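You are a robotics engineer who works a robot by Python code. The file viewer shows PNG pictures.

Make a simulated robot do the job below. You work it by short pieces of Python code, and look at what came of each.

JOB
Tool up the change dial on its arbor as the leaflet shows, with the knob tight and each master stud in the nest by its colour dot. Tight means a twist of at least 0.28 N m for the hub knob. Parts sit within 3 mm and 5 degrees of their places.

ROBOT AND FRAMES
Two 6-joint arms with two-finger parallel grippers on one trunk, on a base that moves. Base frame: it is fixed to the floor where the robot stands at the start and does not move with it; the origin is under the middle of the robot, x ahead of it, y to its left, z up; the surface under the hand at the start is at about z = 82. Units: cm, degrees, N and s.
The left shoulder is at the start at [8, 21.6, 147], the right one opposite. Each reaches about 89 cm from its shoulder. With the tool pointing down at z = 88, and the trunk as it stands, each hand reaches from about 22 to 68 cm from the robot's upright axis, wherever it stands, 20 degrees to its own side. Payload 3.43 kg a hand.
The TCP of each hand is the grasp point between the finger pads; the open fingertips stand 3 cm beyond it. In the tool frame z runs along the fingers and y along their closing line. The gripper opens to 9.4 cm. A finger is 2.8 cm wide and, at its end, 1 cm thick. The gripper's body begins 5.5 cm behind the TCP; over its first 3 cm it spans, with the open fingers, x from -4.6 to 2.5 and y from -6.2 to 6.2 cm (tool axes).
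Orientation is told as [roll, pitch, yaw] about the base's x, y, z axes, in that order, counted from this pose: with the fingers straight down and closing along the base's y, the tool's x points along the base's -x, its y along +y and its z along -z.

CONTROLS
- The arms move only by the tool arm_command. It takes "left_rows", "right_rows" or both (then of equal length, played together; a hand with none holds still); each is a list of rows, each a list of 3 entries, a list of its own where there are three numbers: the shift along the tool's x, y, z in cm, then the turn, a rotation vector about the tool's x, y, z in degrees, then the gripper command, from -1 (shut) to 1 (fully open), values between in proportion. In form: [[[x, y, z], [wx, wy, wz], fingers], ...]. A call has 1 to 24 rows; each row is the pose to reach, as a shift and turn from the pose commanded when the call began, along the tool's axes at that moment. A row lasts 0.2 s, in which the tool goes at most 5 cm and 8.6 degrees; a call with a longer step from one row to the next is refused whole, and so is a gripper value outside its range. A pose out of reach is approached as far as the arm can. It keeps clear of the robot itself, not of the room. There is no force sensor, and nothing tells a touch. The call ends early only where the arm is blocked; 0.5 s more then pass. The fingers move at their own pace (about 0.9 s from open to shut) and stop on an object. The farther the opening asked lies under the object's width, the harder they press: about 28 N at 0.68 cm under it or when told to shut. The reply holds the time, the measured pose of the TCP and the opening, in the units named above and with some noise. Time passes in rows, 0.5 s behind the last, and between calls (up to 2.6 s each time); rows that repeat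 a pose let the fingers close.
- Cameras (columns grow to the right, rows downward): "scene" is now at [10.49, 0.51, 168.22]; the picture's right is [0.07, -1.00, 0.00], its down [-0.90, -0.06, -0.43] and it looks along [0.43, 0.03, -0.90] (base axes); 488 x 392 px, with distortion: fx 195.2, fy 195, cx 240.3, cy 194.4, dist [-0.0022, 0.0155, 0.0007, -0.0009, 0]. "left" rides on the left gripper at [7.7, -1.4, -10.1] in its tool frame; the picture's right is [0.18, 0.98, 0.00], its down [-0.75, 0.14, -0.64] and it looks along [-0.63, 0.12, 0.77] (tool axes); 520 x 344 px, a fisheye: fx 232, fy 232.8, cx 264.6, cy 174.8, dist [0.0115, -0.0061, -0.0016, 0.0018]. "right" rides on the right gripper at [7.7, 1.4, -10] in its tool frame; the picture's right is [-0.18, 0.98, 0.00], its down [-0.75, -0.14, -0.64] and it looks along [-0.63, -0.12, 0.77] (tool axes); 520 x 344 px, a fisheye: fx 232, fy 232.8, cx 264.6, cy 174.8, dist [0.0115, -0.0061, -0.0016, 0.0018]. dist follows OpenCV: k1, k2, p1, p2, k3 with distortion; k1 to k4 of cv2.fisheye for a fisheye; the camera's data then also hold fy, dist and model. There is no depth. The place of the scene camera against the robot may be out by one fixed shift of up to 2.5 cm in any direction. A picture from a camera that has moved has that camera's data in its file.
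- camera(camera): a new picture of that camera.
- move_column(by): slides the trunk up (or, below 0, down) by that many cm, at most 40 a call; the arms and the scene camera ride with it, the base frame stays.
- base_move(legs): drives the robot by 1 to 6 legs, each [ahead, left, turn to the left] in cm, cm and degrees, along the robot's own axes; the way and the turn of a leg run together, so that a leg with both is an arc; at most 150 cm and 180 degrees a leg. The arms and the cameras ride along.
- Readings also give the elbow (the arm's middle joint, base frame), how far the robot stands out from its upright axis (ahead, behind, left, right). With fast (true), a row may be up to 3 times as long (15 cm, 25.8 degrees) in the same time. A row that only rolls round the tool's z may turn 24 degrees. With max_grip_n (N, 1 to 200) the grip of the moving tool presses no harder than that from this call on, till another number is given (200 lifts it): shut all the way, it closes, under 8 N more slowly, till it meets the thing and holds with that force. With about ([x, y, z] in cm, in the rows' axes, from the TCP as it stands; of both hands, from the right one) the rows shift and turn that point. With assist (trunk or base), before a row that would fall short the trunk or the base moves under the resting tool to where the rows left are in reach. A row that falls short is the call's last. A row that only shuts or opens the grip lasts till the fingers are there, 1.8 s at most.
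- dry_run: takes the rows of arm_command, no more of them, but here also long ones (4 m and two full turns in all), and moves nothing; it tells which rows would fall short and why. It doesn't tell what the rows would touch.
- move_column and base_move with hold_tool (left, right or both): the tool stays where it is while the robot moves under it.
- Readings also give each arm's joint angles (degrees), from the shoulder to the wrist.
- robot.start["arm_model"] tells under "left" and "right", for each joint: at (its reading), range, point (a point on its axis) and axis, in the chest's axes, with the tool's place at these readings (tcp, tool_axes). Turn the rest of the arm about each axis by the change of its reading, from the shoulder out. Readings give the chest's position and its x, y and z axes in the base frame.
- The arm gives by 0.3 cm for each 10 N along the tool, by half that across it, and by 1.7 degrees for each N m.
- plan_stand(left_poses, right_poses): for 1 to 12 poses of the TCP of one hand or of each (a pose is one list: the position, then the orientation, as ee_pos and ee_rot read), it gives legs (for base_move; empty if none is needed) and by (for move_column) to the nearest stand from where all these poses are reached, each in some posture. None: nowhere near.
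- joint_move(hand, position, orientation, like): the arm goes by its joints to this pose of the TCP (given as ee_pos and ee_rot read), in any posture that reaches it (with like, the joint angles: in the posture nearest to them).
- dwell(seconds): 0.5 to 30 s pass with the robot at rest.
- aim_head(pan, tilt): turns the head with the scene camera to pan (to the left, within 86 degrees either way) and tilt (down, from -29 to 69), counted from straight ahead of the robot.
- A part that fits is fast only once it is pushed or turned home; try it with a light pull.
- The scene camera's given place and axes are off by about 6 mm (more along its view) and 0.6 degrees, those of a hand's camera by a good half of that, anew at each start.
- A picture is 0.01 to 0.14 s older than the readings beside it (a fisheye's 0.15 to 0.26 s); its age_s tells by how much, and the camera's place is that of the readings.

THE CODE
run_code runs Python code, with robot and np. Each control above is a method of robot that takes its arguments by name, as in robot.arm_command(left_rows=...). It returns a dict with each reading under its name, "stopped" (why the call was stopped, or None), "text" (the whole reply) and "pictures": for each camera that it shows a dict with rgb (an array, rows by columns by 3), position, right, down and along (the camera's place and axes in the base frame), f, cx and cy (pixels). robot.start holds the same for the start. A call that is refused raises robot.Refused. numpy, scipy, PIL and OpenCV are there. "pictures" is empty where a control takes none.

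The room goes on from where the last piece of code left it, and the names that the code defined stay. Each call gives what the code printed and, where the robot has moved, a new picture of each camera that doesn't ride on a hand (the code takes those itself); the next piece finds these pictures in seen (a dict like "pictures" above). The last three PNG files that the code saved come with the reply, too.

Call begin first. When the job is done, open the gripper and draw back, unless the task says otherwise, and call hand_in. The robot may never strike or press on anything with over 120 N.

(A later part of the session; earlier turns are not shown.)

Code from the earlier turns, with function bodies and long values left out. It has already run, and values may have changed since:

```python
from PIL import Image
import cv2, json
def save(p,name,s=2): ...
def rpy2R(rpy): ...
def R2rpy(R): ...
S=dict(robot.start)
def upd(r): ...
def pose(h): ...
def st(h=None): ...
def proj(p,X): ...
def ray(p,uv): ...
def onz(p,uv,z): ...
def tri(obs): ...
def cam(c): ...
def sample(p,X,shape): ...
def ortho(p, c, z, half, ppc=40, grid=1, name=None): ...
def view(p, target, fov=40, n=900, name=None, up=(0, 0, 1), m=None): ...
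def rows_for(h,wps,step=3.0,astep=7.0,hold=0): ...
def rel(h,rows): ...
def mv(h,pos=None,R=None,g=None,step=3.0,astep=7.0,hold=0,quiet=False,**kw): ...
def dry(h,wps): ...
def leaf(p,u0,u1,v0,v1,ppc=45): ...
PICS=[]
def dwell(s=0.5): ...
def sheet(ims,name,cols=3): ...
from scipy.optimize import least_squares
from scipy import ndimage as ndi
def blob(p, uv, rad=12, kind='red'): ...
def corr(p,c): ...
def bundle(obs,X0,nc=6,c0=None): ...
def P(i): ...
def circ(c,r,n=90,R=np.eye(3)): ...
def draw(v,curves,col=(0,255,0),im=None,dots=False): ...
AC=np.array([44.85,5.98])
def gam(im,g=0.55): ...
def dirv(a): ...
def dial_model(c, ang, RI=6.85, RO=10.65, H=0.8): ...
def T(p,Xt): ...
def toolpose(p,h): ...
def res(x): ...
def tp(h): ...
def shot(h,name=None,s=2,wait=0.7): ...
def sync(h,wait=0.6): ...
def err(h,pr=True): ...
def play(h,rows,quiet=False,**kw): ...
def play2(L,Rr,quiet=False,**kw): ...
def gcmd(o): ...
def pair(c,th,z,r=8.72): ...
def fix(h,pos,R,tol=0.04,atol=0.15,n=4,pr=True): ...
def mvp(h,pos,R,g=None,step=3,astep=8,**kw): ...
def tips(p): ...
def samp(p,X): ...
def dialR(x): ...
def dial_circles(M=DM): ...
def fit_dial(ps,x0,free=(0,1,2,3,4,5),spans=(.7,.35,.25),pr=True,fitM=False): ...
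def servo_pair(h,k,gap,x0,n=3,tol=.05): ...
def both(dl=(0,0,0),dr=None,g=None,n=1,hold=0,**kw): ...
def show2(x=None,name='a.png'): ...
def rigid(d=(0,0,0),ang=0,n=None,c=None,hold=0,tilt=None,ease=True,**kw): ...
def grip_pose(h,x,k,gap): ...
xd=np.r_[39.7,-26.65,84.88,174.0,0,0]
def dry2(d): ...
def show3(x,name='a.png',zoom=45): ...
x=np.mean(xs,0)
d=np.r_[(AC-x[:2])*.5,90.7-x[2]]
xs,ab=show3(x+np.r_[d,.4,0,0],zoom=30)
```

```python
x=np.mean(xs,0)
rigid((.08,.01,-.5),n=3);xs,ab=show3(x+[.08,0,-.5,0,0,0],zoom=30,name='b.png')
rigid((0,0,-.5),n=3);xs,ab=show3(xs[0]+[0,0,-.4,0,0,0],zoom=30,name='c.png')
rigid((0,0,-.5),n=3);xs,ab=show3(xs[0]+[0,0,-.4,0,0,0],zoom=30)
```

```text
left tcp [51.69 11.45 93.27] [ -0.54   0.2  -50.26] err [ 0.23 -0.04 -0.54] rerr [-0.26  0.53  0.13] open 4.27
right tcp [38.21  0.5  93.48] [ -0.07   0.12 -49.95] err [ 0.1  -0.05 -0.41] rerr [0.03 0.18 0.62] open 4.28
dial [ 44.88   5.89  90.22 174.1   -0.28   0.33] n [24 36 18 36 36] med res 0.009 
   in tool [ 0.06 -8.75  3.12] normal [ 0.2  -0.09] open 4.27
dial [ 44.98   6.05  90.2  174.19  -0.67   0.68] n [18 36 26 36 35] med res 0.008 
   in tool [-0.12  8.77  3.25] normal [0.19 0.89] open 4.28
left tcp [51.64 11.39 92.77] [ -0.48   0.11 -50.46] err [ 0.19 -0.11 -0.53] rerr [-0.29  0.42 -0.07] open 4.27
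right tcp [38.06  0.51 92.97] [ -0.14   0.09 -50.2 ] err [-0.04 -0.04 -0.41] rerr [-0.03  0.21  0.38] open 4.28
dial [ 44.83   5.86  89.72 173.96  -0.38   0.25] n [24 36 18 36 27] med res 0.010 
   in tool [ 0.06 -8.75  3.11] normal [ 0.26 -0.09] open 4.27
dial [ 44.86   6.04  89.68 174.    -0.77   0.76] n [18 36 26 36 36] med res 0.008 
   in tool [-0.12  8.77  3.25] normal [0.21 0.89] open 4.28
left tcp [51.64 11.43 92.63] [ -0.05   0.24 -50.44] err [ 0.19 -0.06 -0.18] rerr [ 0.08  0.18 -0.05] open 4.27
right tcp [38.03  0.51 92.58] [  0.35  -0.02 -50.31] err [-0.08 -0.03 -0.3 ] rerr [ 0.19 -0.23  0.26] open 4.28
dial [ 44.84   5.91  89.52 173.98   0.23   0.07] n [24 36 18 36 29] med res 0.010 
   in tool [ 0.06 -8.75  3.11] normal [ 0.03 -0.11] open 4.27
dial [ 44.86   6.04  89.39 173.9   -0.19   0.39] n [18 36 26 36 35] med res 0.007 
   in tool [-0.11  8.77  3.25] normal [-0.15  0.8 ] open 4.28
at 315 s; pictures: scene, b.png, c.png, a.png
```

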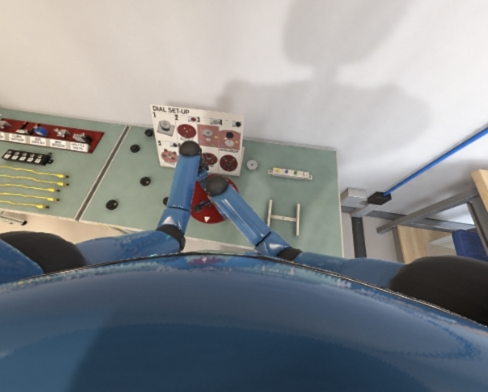

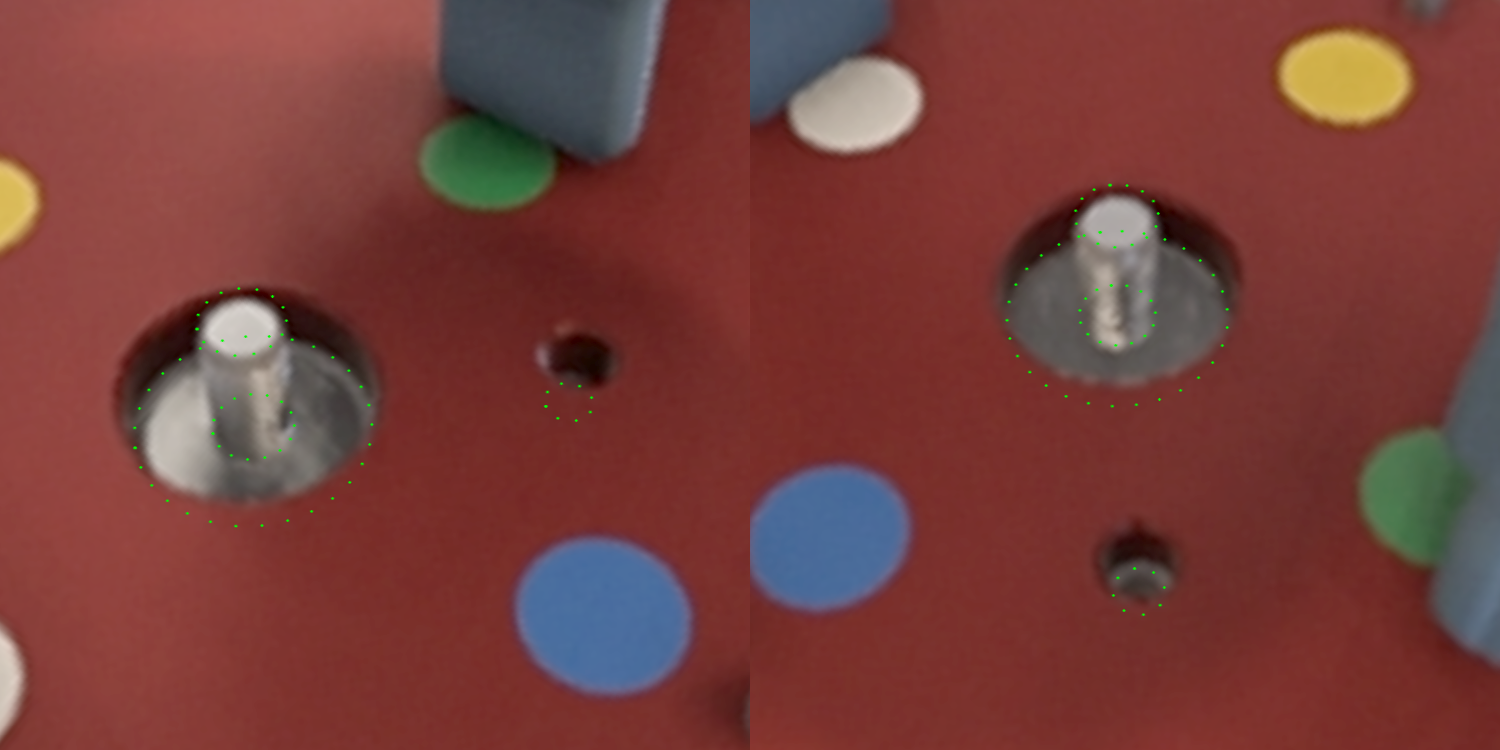

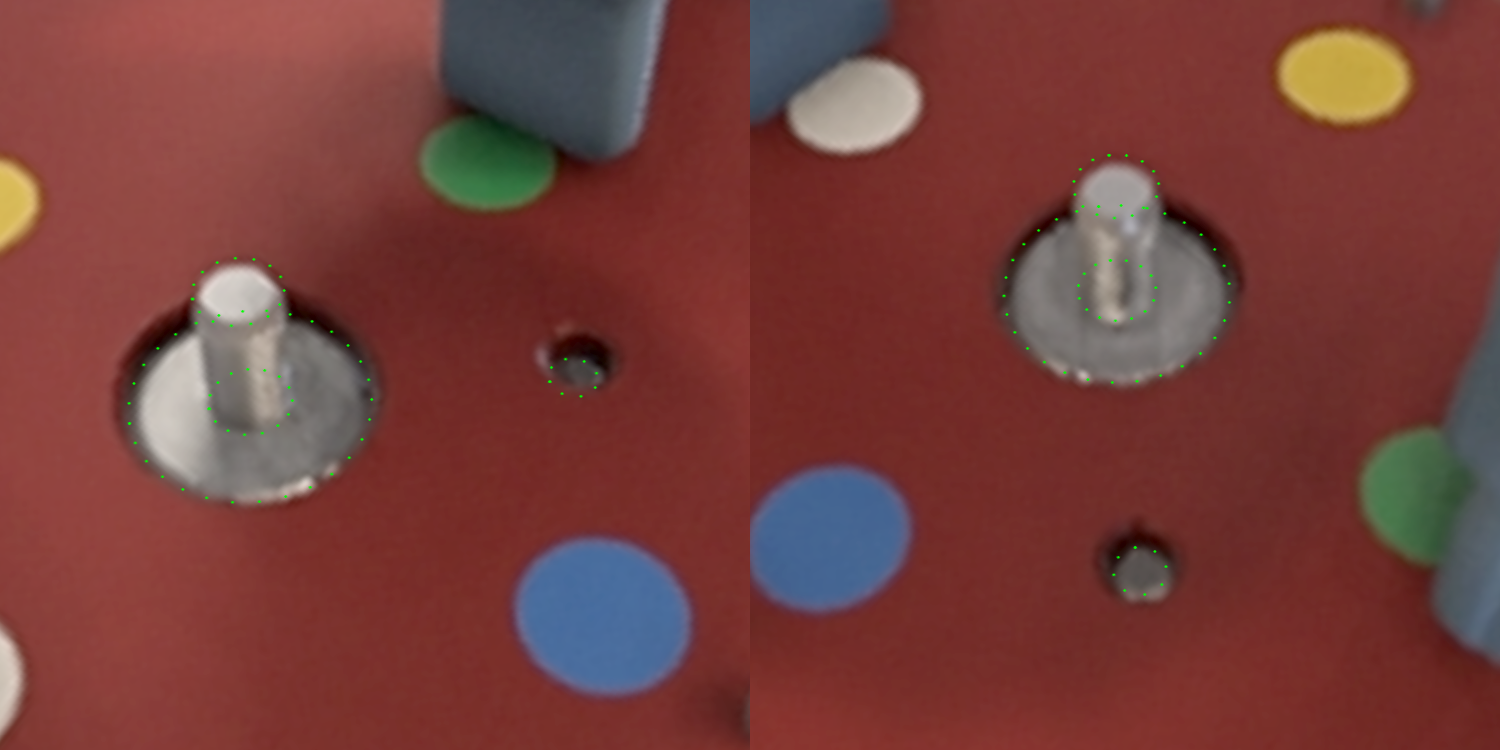

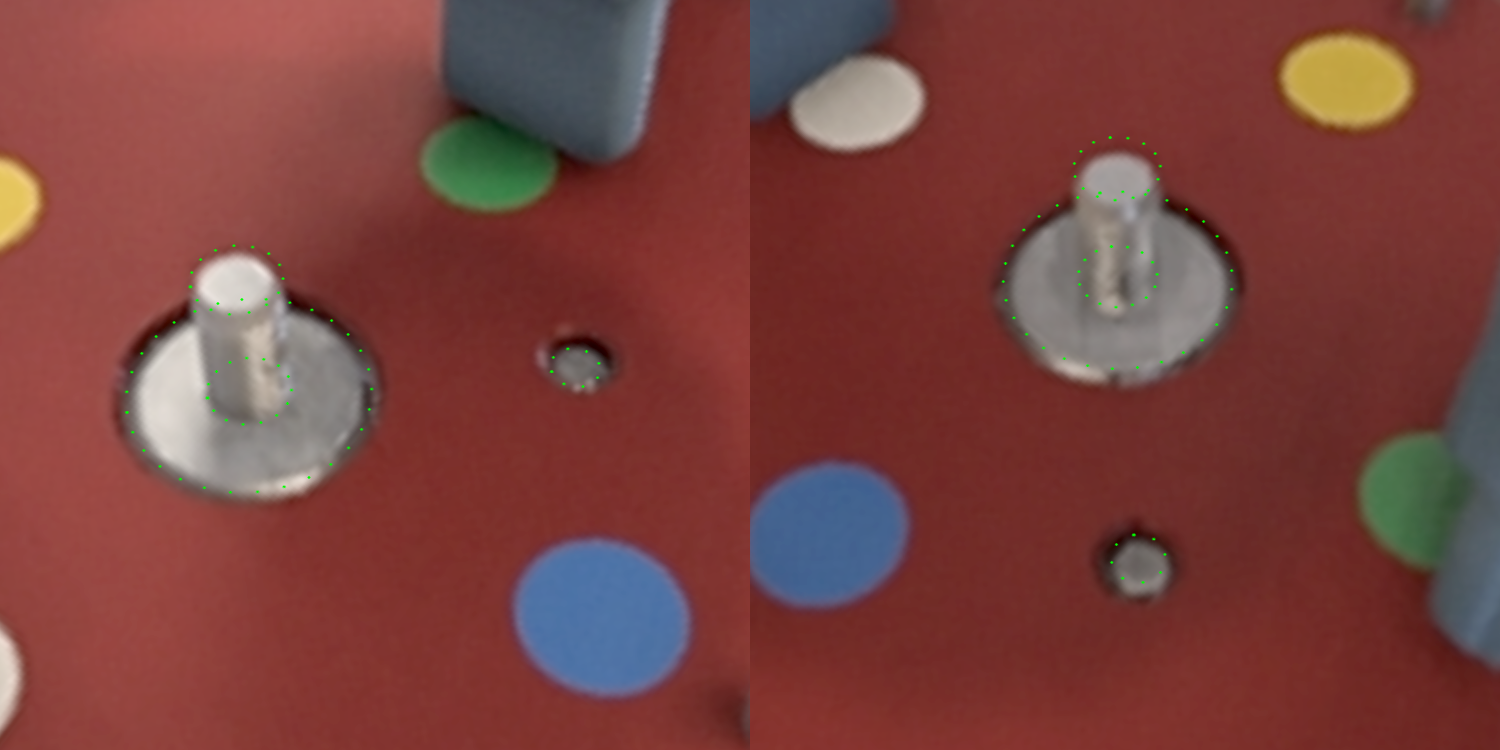

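```python
rigid((0,0,-.45),n=3);xs,ab=show3(xs[0],zoom=30,name='b.png')
rigid((0,0,.2),n=2)
both(g=gcmd(5.8),hold=3)
both((0,0,5),n=5)
xs,ab=show3(xs[0],zoom=30)
```

```text
left tcp [51.53 11.51 92.63] [  0.18   0.09 -50.52] err [0.07 0.02 0.28] rerr [ 0.11 -0.1  -0.13] open 4.27
right tcp [37.99  0.5  92.74] [  0.51  -0.03 -50.26] err [-0.12 -0.04  0.31] rerr [ 0.29 -0.36  0.31] open 4.28
dial [ 44.74   6.    89.47 173.88   0.48  -0.19] n [24 36 18 36 30] med res 0.011 
   in tool [ 0.06 -8.75  3.13] normal [-0.19 -0.27] open 4.27
dial [ 44.83   6.03  89.6  173.94   0.02   0.23] n [18 36 26 36 35] med res 0.008 
   in tool [-0.12  8.77  3.22] normal [-0.19  0.67] open 4.28
left tcp [51.53 11.51 92.63] [  0.17   0.07 -50.52] err [0.07 0.01 0.08] rerr [ 0.09 -0.1  -0.13] open 4.27
right tcp [37.99  0.51 92.74] [  0.42  -0.03 -50.24] err [-0.12 -0.03  0.11] rerr [ 0.23 -0.3   0.34] open 4.28
left tcp [51.63 11.39 92.65] [  0.08   0.07 -50.48] err [ 0.17 -0.11  0.1 ] rerr [ 0.03 -0.03 -0.1 ] open 5.71
right tcp [38.09  0.69 92.63] [  0.11   0.06 -50.11] err [-0.01  0.14 -0.01] rerr [0.1  0.01 0.47] open 5.69
left tcp [51.53 11.44 97.11] [ -0.25   0.47 -50.46] err [ 0.08 -0.05 -0.45] rerr [ 0.13  0.48 -0.07] open 5.77
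right tcp [38.02  0.44 97.23] [ -0.01   0.23 -50.16] err [-0.09 -0.11 -0.41] rerr [0.16 0.2  0.42] open 5.78
dial [ 44.77   5.94  89.46 173.9    0.58  -0.18] n [36 36 30 36 72] med res 0.008 
   in tool [ 0.   -8.71  7.67] normal [ 0.13 -0.76] open 5.77
dial [ 44.78   5.93  89.55 173.93   0.06   0.26] n [32 36 36 36 71] med res 0.007 
   in tool [-0.13  8.7   7.69] normal [0.02 0.18] open 5.78
at 321 s; pictures: scene, b.png, a.png
```

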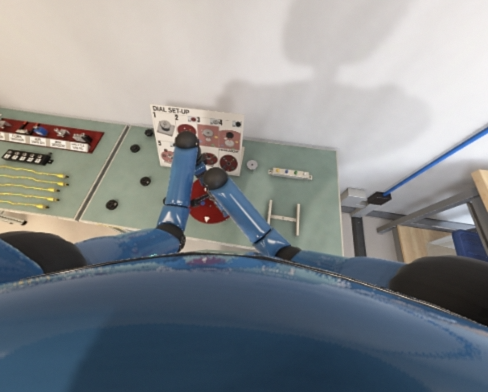

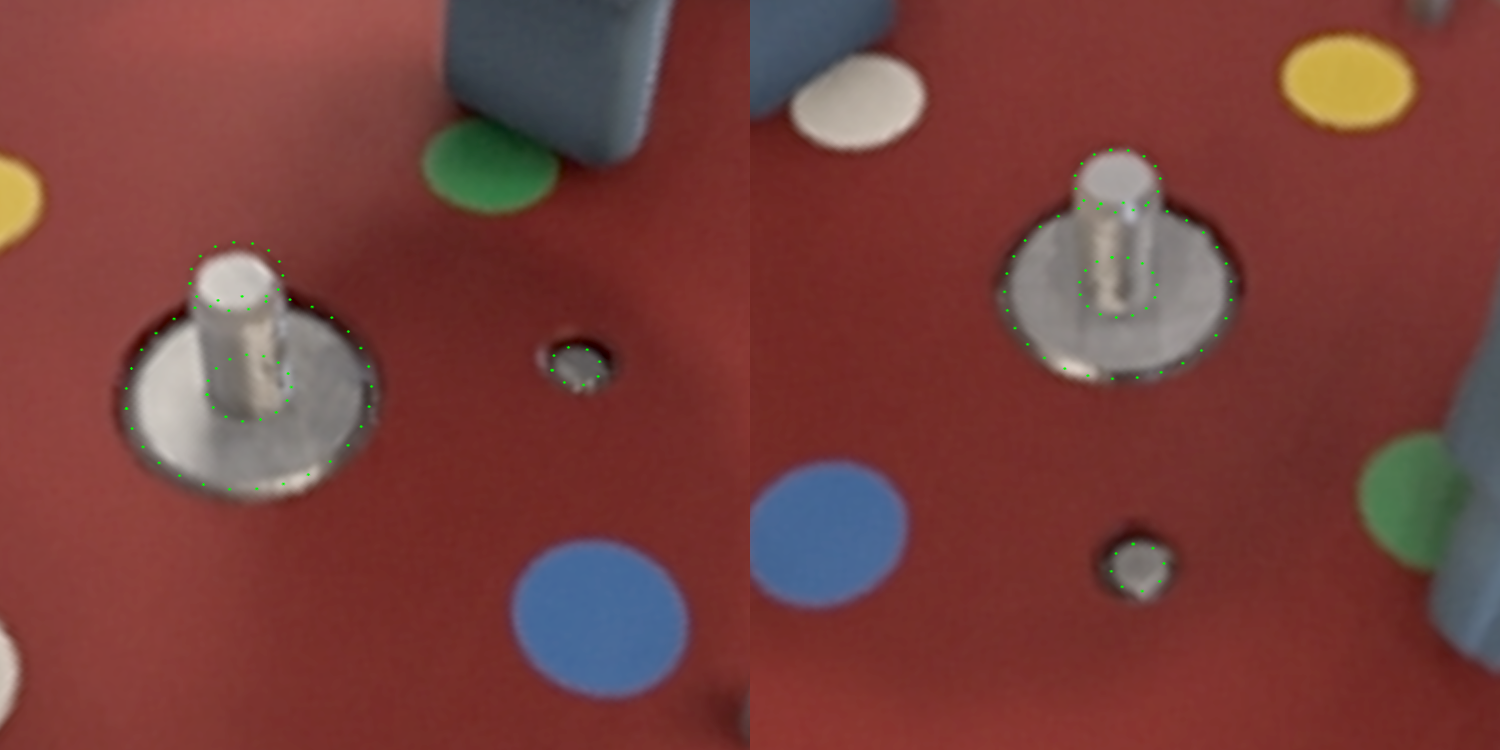

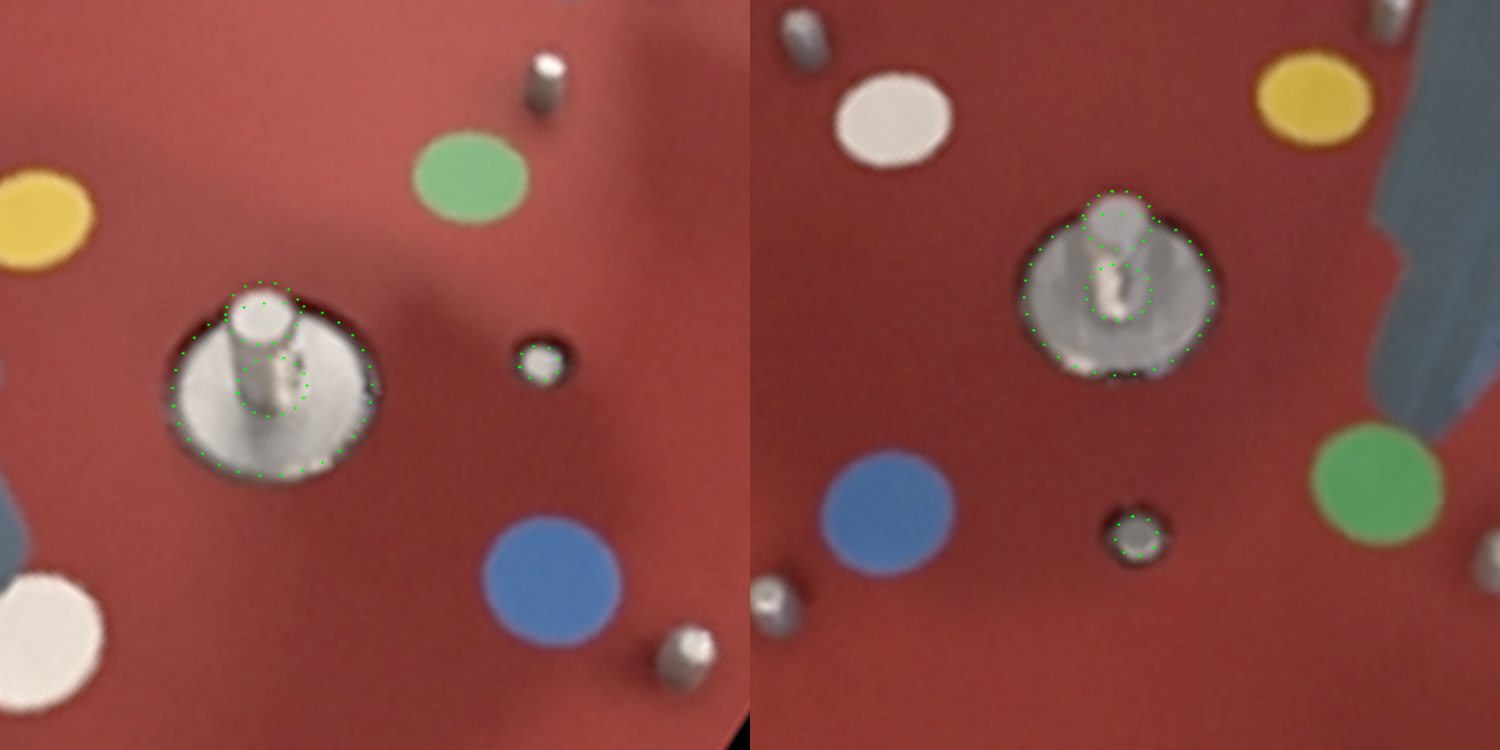

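```python
XD=np.r_[44.82,5.97,89.5,173.9,0,0]
sync('left');sync('right')
mv('left',(50,22,100),(0,0,-20),g=1,astep=8);mv('left',(44,32,100),(0,-5,0),astep=8)
mv('right',(44,-12,99),(0,0,0),g=1,astep=8)
print(robot.plan_stand(right_poses=[[68,-11,86,0,0,90],[68,-11,96,0,0,90],[44.8,6,96,0,0,90]]))
print(robot.plan_stand(left_poses=[[86.5,49.5,86,0,0,0],[86.5,49.5,94,0,0,0]]))
print(robot.plan_stand(left_poses=[[86.5,49.5,86,0,-30,0],[86.5,49.5,94,0,-30,0]]))
# look at the robot's own base
mv('right',(40,-20,99),(0,0,100),astep=8);mv('right',(34,-22,96),(0,0,150),astep=8)
a=shot('right','a.png')
```

```text
left tcp [50.02 22.03 99.73] [ -0.4   -0.03 -20.06] err [ 0.02  0.03 -0.27] rerr [-0.39  0.11 -0.06] open 9.37
left tcp [44.33 32.24 99.73] [-0.55 -5.31 -0.1 ] err [ 0.33  0.24 -0.27] rerr [-0.55 -0.31 -0.15] open 9.37
right tcp [ 43.96 -11.79  98.95] [-0.21  0.28 -0.06] err [-0.04  0.21 -0.05] rerr [-0.21  0.28 -0.06] open 9.36
{'stopped': None, 'text': 'legs: [[7.5, 0.0, 0.0], [0.0, 0.0, 60.0]]\nby: 0.0', 'legs': [[7.5, 0.0, 0.0], [0.0, 0.0, 60.0]], 'by': 0.0, 'pictures': {}}
{'stopped': None, 'text': 'legs: [[15.0, 30.0, 0.0], [0.0, 0.0, -15.0]]\nby: -20.0', 'legs': [[15.0, 30.0, 0.0], [0.0, 0.0, -15.0]], 'by': -20.0, 'pictures': {}}
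{'stopped': None, 'text': 'legs: [[15.0, 30.0, 0.0]]\nby: -30.0', 'legs': [[15.0, 30.0, 0.0]], 'by': -30.0, 'pictures': {}}
right tcp [ 39.95 -20.08  99.15] [-0.09  0.16 99.93] err [-0.05 -0.08  0.15] rerr [-0.14 -0.11 -0.07] open 9.36
right tcp [ 33.96 -21.92  96.06] [ -0.     0.22 149.74] err [-0.04  0.08  0.06] rerr [-0.11 -0.19 -0.26] open 9.36
at 332 s; pictures: scene, a.png
```

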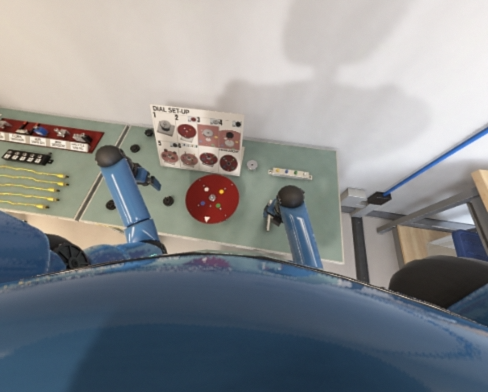

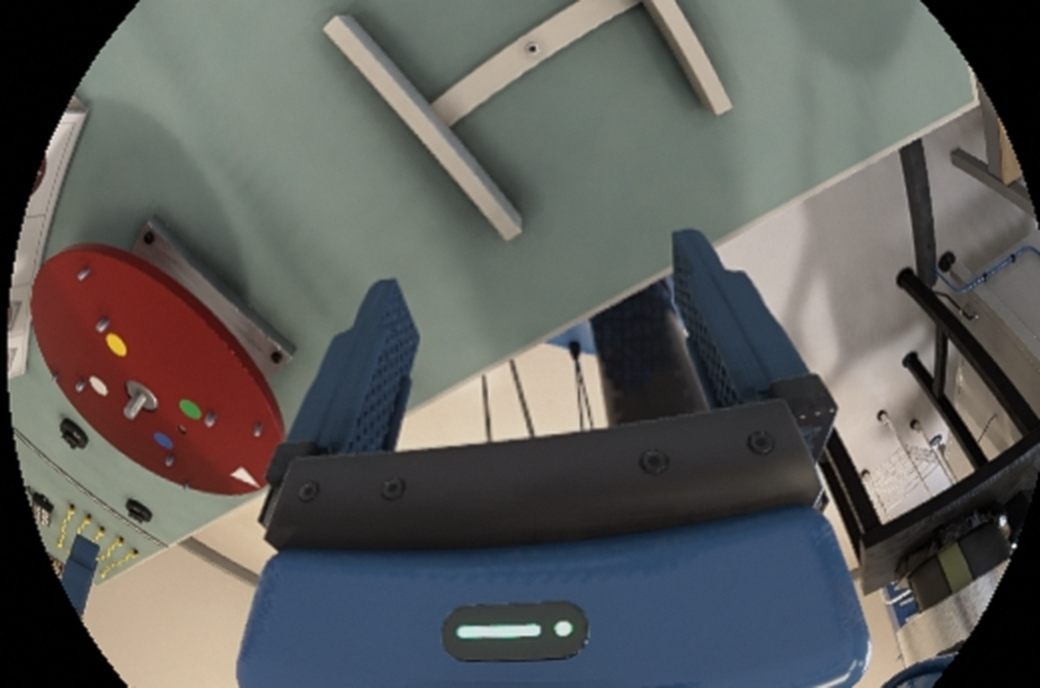

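```python
dry('right',[((28,-40,94),(0,0,100)),((20,-50,92),(0,0,90)),((17,-52,88),(0,-10,90))])
```

```text
right hand would fall short: row 1, 2, 3 (row 1: the arm would meet the robot's body; short by 0.9 cm and 2.0 degrees; no clear posture reaches the last pose from here; it does with the base 0.0 cm ahead and 10.0 to the left; it does with the tool turned by [0.0, 15.0, 3.0] degrees about the base axes; with assist the robot looks for a place from which the rows are in reach)
at 332 s; pictures: scene
```

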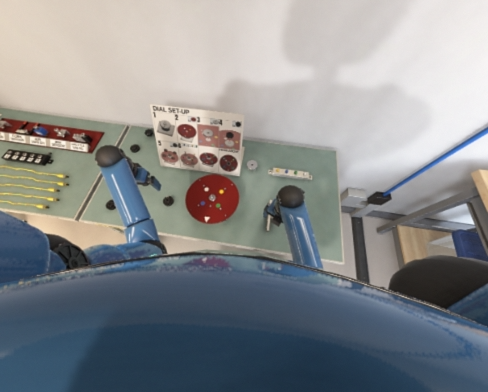

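```python
ims=[]
for i,by in ((5,0),(8,0),(19,0),(len(PICS)-1,-8.1)):
    p=P(i);v=view(p,(5,by,55),fov=100,n=750)
    cur=[np.array([[0,by,z] for z in range(0,100,5)]),circ((0,by,20),33),np.array([[27.5+.102*y,y,82] for y in range(-50,40,5)])]
    v['rgb']=gam(v['rgb'],.7);ims.append(draw(v,cur,(255,0,0)))
sheet(ims,'a.png',2)
```

```text
at 332 s; pictures: a.png
```

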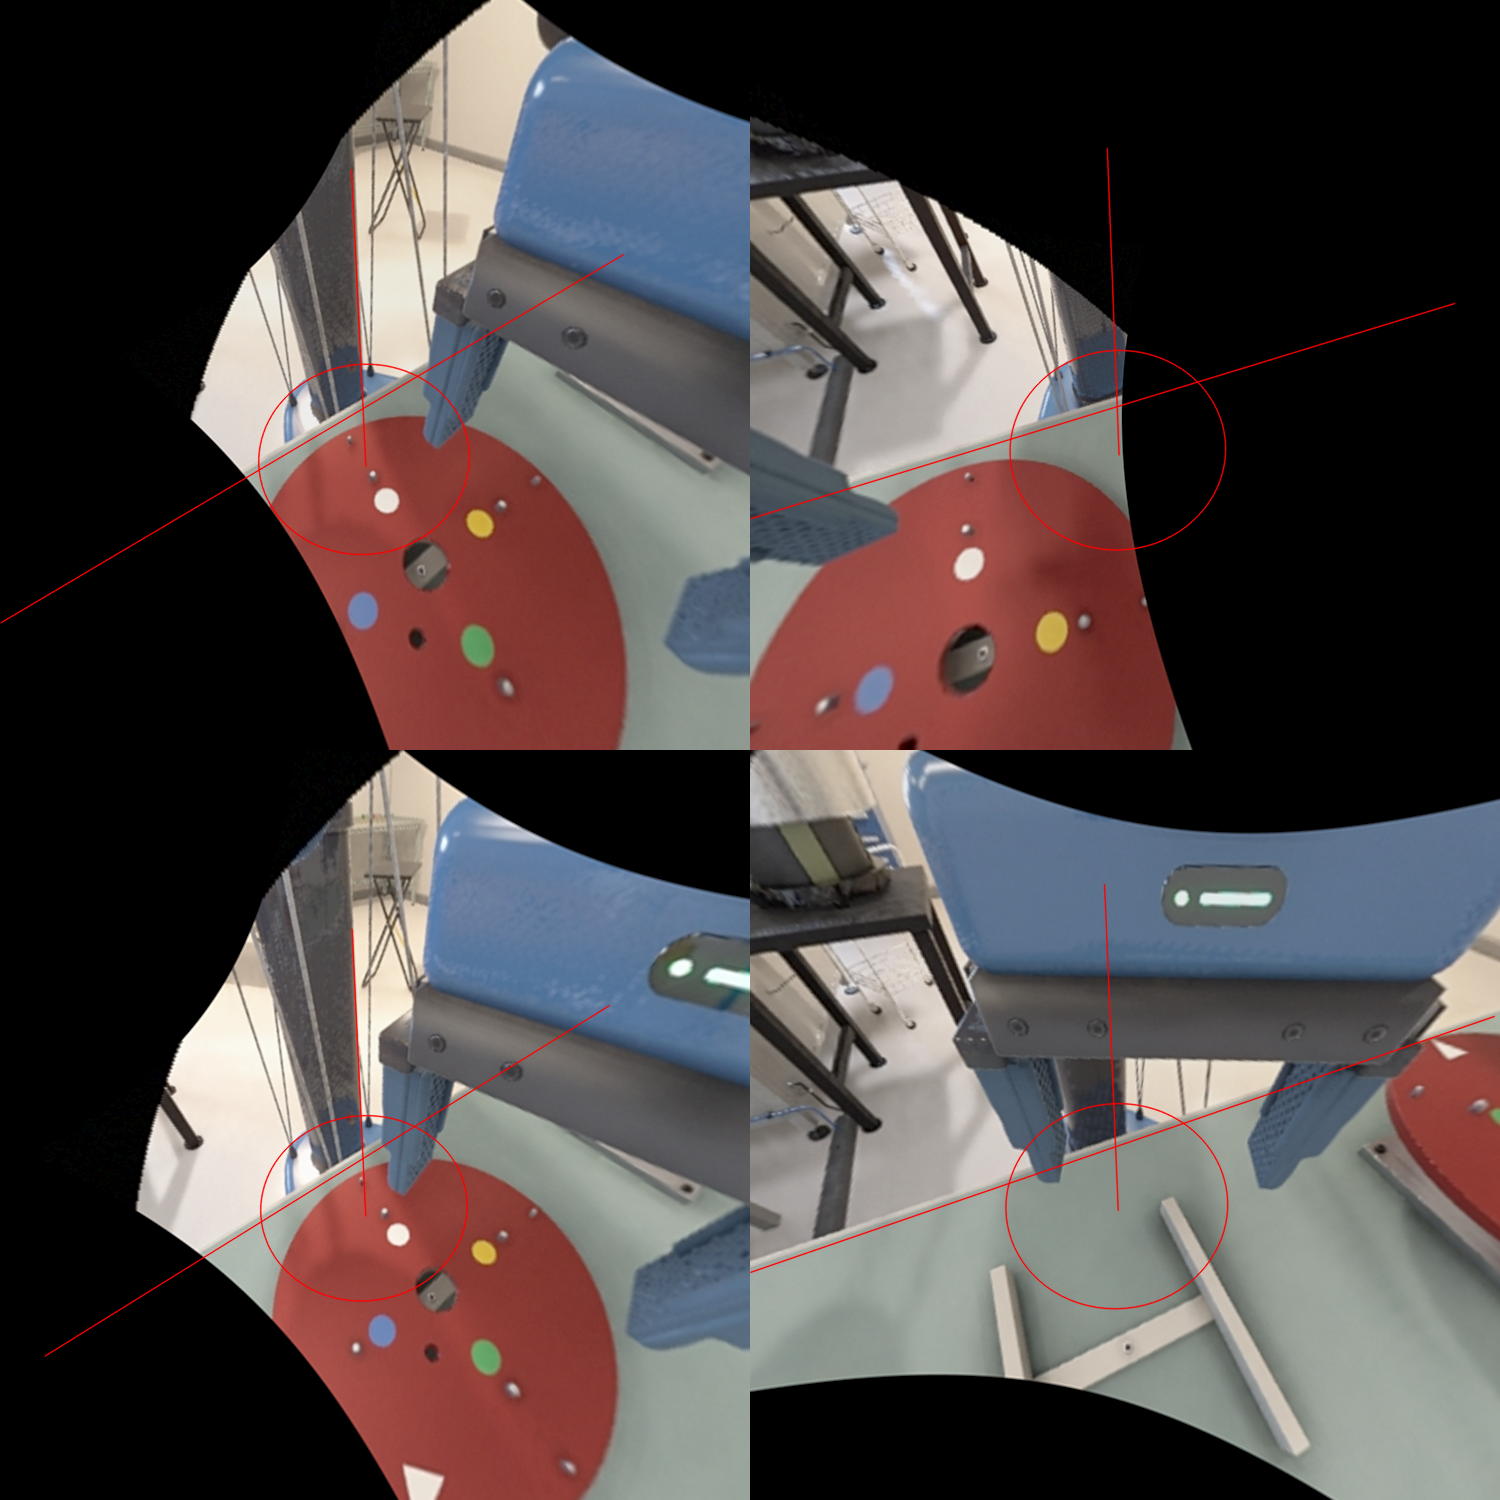

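```python
mv('right',(42,-26,99),(0,0,80),astep=8);mv('right',(50,-34,105),(0,-12,0),astep=8)
mv('left',(42,22,110),(0,-35,0),astep=8)
r=upd(robot.base_move(legs=[[0,0,15]]));print(S['robot x, y, heading'],S['time'])
r=upd(robot.move_column(by=-9));print(S['chest position'])
sync('left');sync('right');st()
dry('right',[((64,-14,96),(0,0,85)),((68,-11,92),(0,0,85)),((68,-11,86),(0,0,85))])
```

```text
right tcp [ 41.92 -25.94  99.16] [-0.04  0.03 79.55] err [-0.08  0.06  0.16] rerr [-0.03 -0.04 -0.45] open 9.36
right tcp [ 49.87 -33.91 104.97] [  0.1  -12.02  -0.42] err [-0.13  0.09 -0.03] rerr [ 0.1  -0.02 -0.4 ] open 9.36
left tcp [ 42.06  22.1  109.87] [ -0.45 -35.     0.28] err [ 0.06  0.1  -0.13] rerr [-0.37 -0.01  0.02] open 9.37
[0.0, -8.24, 15.5] 339.9
[0.14, -8.14, 138.04]
left [ 32.63  32.18 100.87] [ -0.4 -35.   15.6] open 9.37 q [21.6, -11.6, 0.0, 138.0, 12.5, -93.3, -17.0] t 342.8
right [ 54.92 -19.83  96.17] [  0.  -12.1  15.1] open 9.36 q [6.5, 8.3, 0.0, 113.4, 1.4, -109.6, -5.6] t 342.8
every row is in reach
at 343 s; pictures: scene
```

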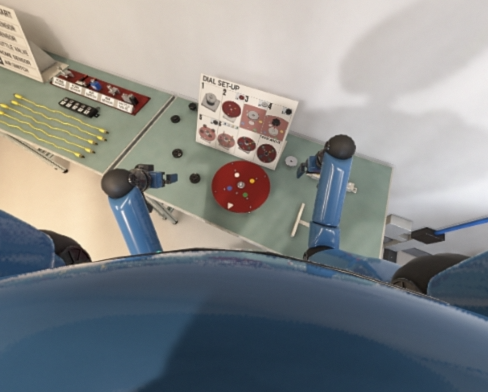

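```python
idw=[]
for pos,rp in [((63,-17,93),(0,0,0)),((66,-19,91),(0,0,45)),((68,-15,92),(0,0,85)),((68,-21,91),(0,-25,85))]:
    mv('right',pos,rp,astep=8);idw.append(shot('right')['id'])
print(idw)
V=[view(P(i),(68,-11,83.5),fov=34,n=600) for i in idw]
sheet([v['rgb'] for v in V],'a.png',2)
sheet([cv2.resize(PICS[i]['rgb'],None,fx=1.5,fy=1.5,interpolation=cv2.INTER_CUBIC) for i in idw],'b.png',2)
```

```text
right tcp [ 63.01 -16.96  93.18] [-0.08  0.19 -0.05] err [0.01 0.04 0.18] rerr [-0.08  0.19 -0.05] open 9.36
right tcp [ 65.92 -19.14  90.94] [ 0.12  0.08 44.83] err [-0.08 -0.14 -0.06] rerr [ 0.03  0.14 -0.17] open 9.36
right tcp [ 67.89 -14.91  91.99] [ 0.04  0.09 85.02] err [-0.11  0.09 -0.01] rerr [-0.09  0.04  0.02] open 9.36
right tcp [ 67.92 -21.    90.95] [ -0.09 -25.02  84.96] err [-0.08  0.   -0.05] rerr [ 0.01 -0.08 -0.07] open 9.36
[126, 127, 128, 129]
at 352 s; pictures: scene, a.png, b.png
```

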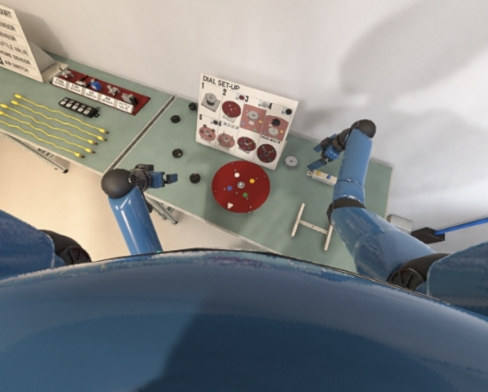

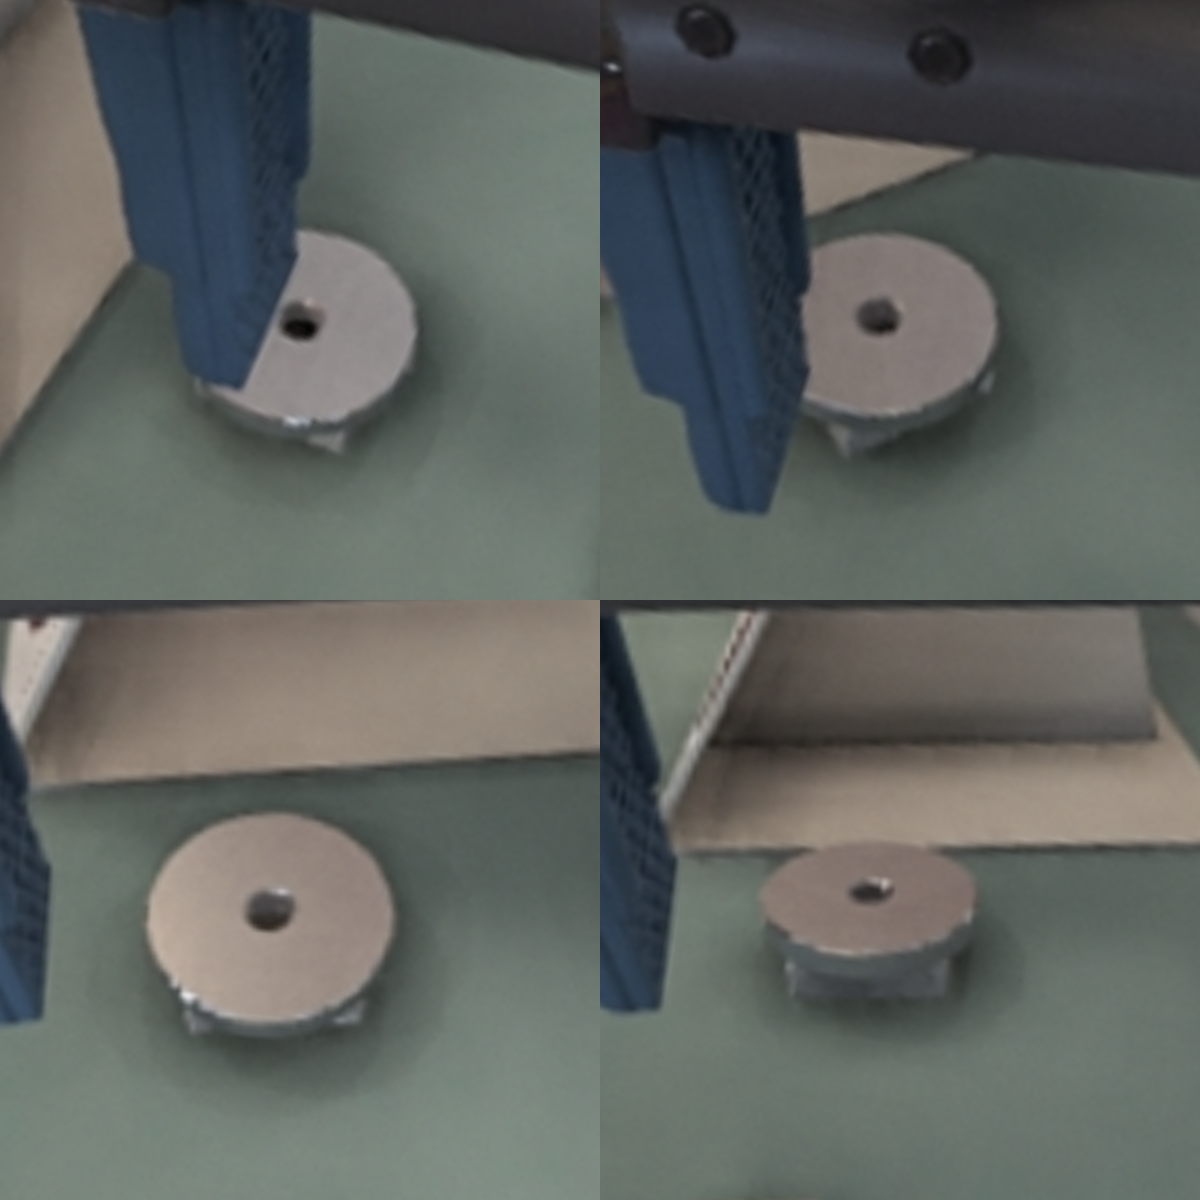

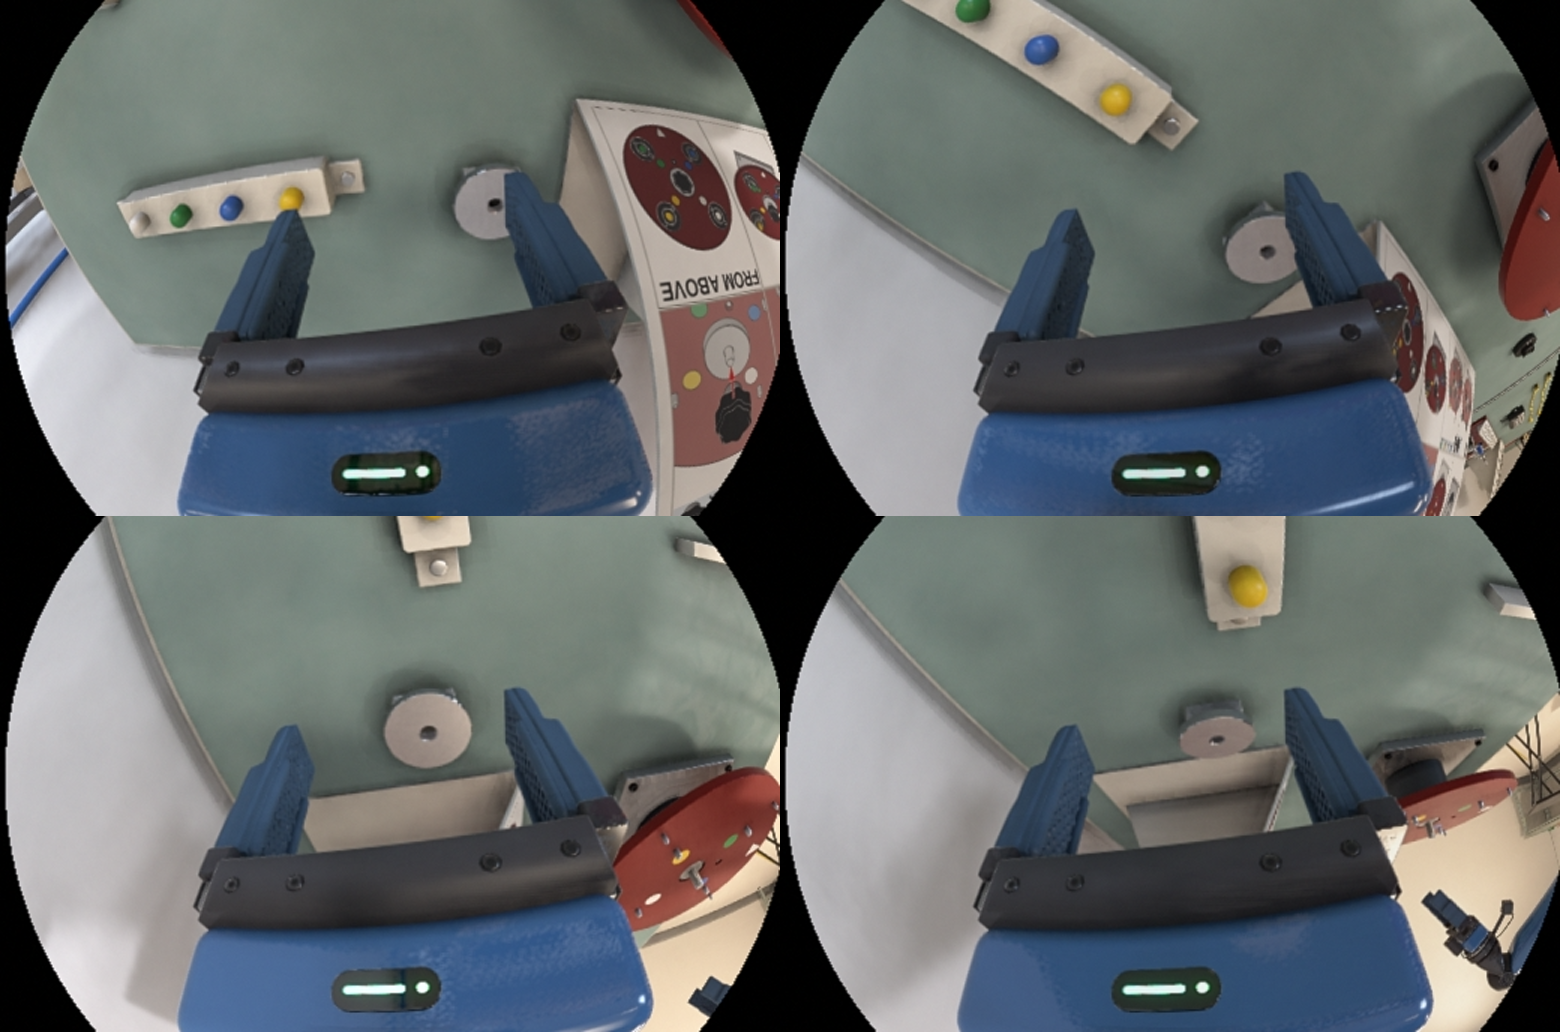

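```python
W,e=tri([(V[0],(301,319)),(V[1],(279,316)),(V[2],(269,309)),(V[3],(272,290))]);print(W,e)
cur=[circ(W,2.7),circ(W-[0,0,.6],2.7),circ(W,.55,30)]
sheet([draw(v,cur,dots=True) for v in V],'a.png',2)
# leaflet edge
print(tri([(P(126),(578/1.5,99/1.5)),(V[2],(20,190)),(V[3],(65,250))]))
cur=[np.linspace([62.2,-4.3,82],[77.6,-5.9,107.5],20)]
ims=[]
for i in (126,2,45):
    v=view(P(i),(68,-5,92),fov=75,n=600);ims.append(draw(v,cur,(255,0,0)))
sheet(ims,'b.png',3)
```

```text
[ 67.2  -11.36  83.93] [array([ 1.7, -0.2]), array([ 1.3, -4.7]), array([-1.9, -1.7]), array([-1.8,  4.4])]
(array([61.12, -4.49, 81.6 ]), [array([-0.8,  1.7]), array([ -7.1, -10.6]), array([-0.7,  8.1])])
at 352 s; pictures: a.png, b.png
```

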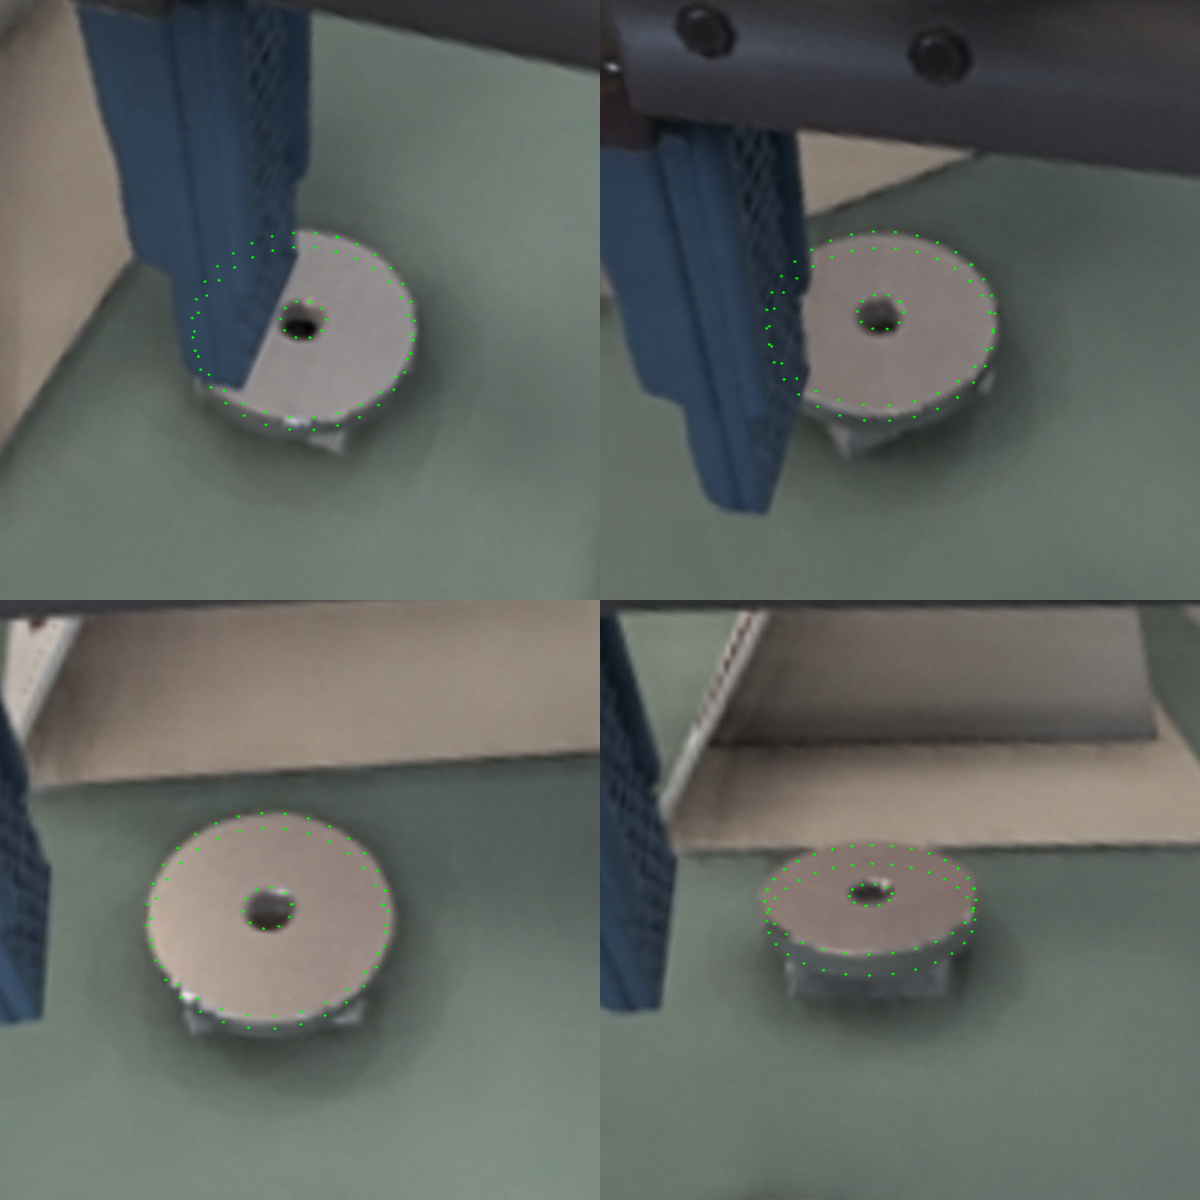

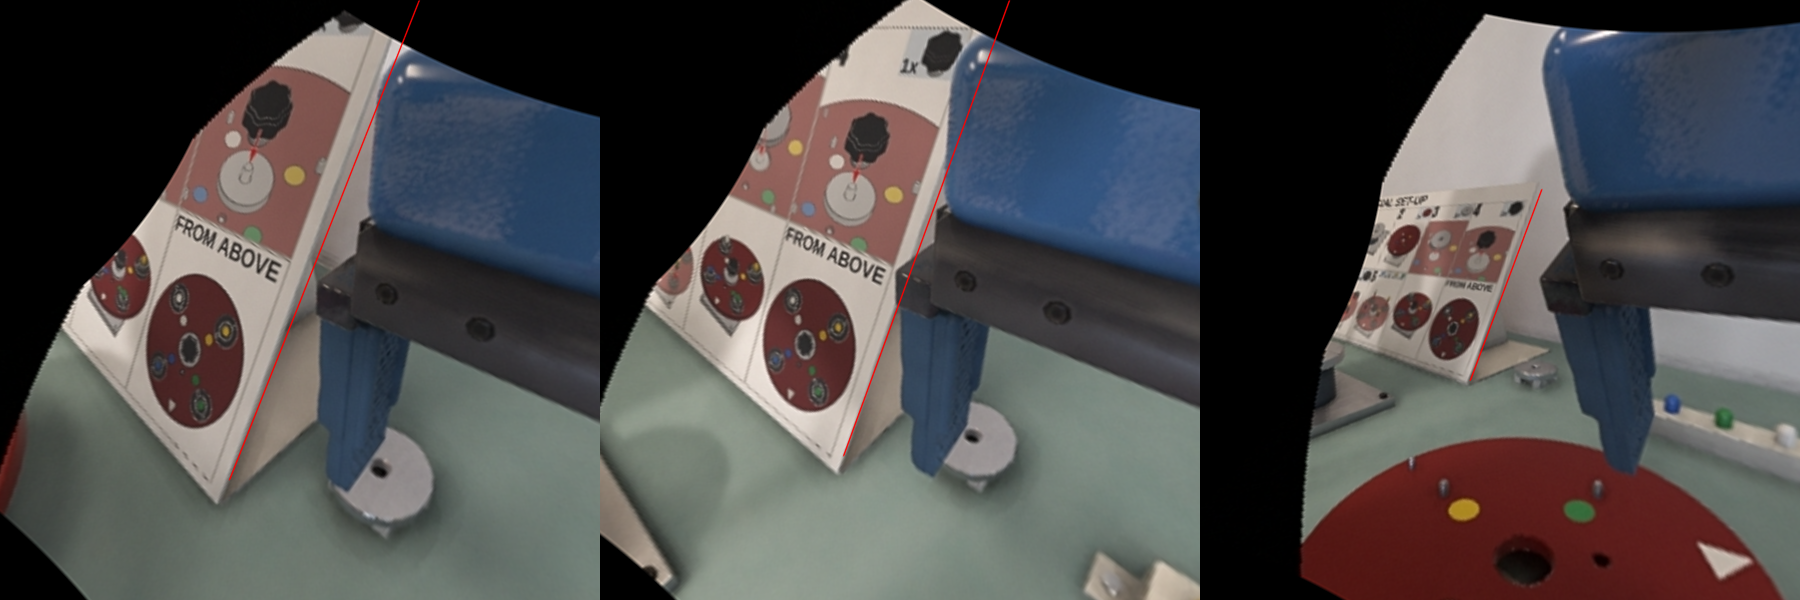

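```python
def fit_circle(ps,c,r,free=(0,1,2),spans=(.35,.2),arcs=None,fitr=False,sign=0,pr=True,mask=None,Rm=np.eye(3),n=72):
    c=np.array(c,float);free=list(free)
    for span in spans:
        O=[];D=[]
        for p in ps:
            t=np.arange(n)*360/n;d=np.stack([dirv(a) for a in t])@Rm.T;u=np.linspace(-span,span,25)
            Xp=c+d[:,None,:]*(r+u)[None,:,None];col,uv=samp(p,Xp)
            g=ndi.gaussian_filter1d(col,1.5,axis=1,order=1,mode='nearest')
            m=np.linalg.norm(g,axis=2) if sign==0 else np.maximum(sign*g.sum(2),0)
            vd=c-p['position'];vd[2]=0;vd/=np.linalg.norm(vd)
            for k in range(n):
                if arcs is not None and d[k]@vd<arcs: continue
                if mask is not None and not mask(Xp[k,12],p): continue
                i=np.argmax(m[k])
                if i<2 or i>22 or m[k,i]<0.8: continue
                f=.5*(m[k,i-1]-m[k,i+1])/(m[k,i-1]-2*m[k,i]+m[k,i+1])
                O.append(p['position']);D.append(ray(p,uv[k,i]+f*(uv[k,i+1]-uv[k,i]))[0])
        O=np.array(O);D=np.array(D)
        def res(y):
            cc=c.copy();cc[free]=y[:len(free)];o=(O-cc)@Rm;d=D@Rm;q=o-d*(o[:,2]/d[:,2])[:,None]
            return np.linalg.norm(q,axis=1)-(y[-1] if fitr else r)
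        s=least_squares(res,np.r_[c[free],[r] if fitr else []],loss='cauchy',f_scale=.02);c[free]=s.x[:len(free)]
        if fitr: r=s.x[-1]
    if pr: print('circle',c,'r %.3f n %d med %.3f'%(r,len(O),np.median(np.abs(s.fun))))
    return c,r
W,rW=fit_circle([P(i) for i in idw],W,2.75,arcs=-.3,fitr=True)
RW=rpy2R((0,0,85))
mv('right',(67,-17,92),RW,g=gcmd(7.2),astep=8)
off=RW@np.array([.4,0,0])
mv('right',W+off+[0,0,6],RW,step=1.5)
mvp('right',W+off+[0,0,4.2],RW,step=1,n=1)
p=shot('right');w1,_=fit_circle([p],W,rW,arcs=-.3);w2,_=fit_circle([p],W,rW,(0,1),arcs=-.3)
print(p['R'].T@(w1-p['tcp']),p['R'].T@(w2-p['tcp']))
v=view(p,W,fov=60,n=900);Image.fromarray(draw(v,[circ(w2,rW),circ(w2,.55,30)],dots=True)).save('a.png')
q=shot('left',wait=0);save(q,'b.png')
```

```text
circle [ 67.16 -11.4   84.04] r 2.682 n 152 med 0.054
right tcp [ 67.04 -16.87  91.94] [-0.22  0.34 84.7 ] err [ 0.04  0.13 -0.06] rerr [-0.36 -0.19 -0.3 ] open 7.16
right tcp [ 66.97 -11.82  89.86] [-0.11  0.11 84.83] err [-0.16 -0.02 -0.18] rerr [-0.12 -0.1  -0.17] open 7.16
right fix 1 at [ 67.16 -11.79  88.31] e [0.03 0.01 0.07] w [-0.18 -0.16  0.23] open 7.16
circle [ 67.19 -11.52  84.3 ] r 2.682 n 43 med 0.013
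circle [ 67.22 -11.31  84.04] r 2.682 n 43 med 0.028
[-0.29  0.    4.01] [-0.49 -0.01  4.27]
at 357 s; pictures: scene, a.png, b.png
```

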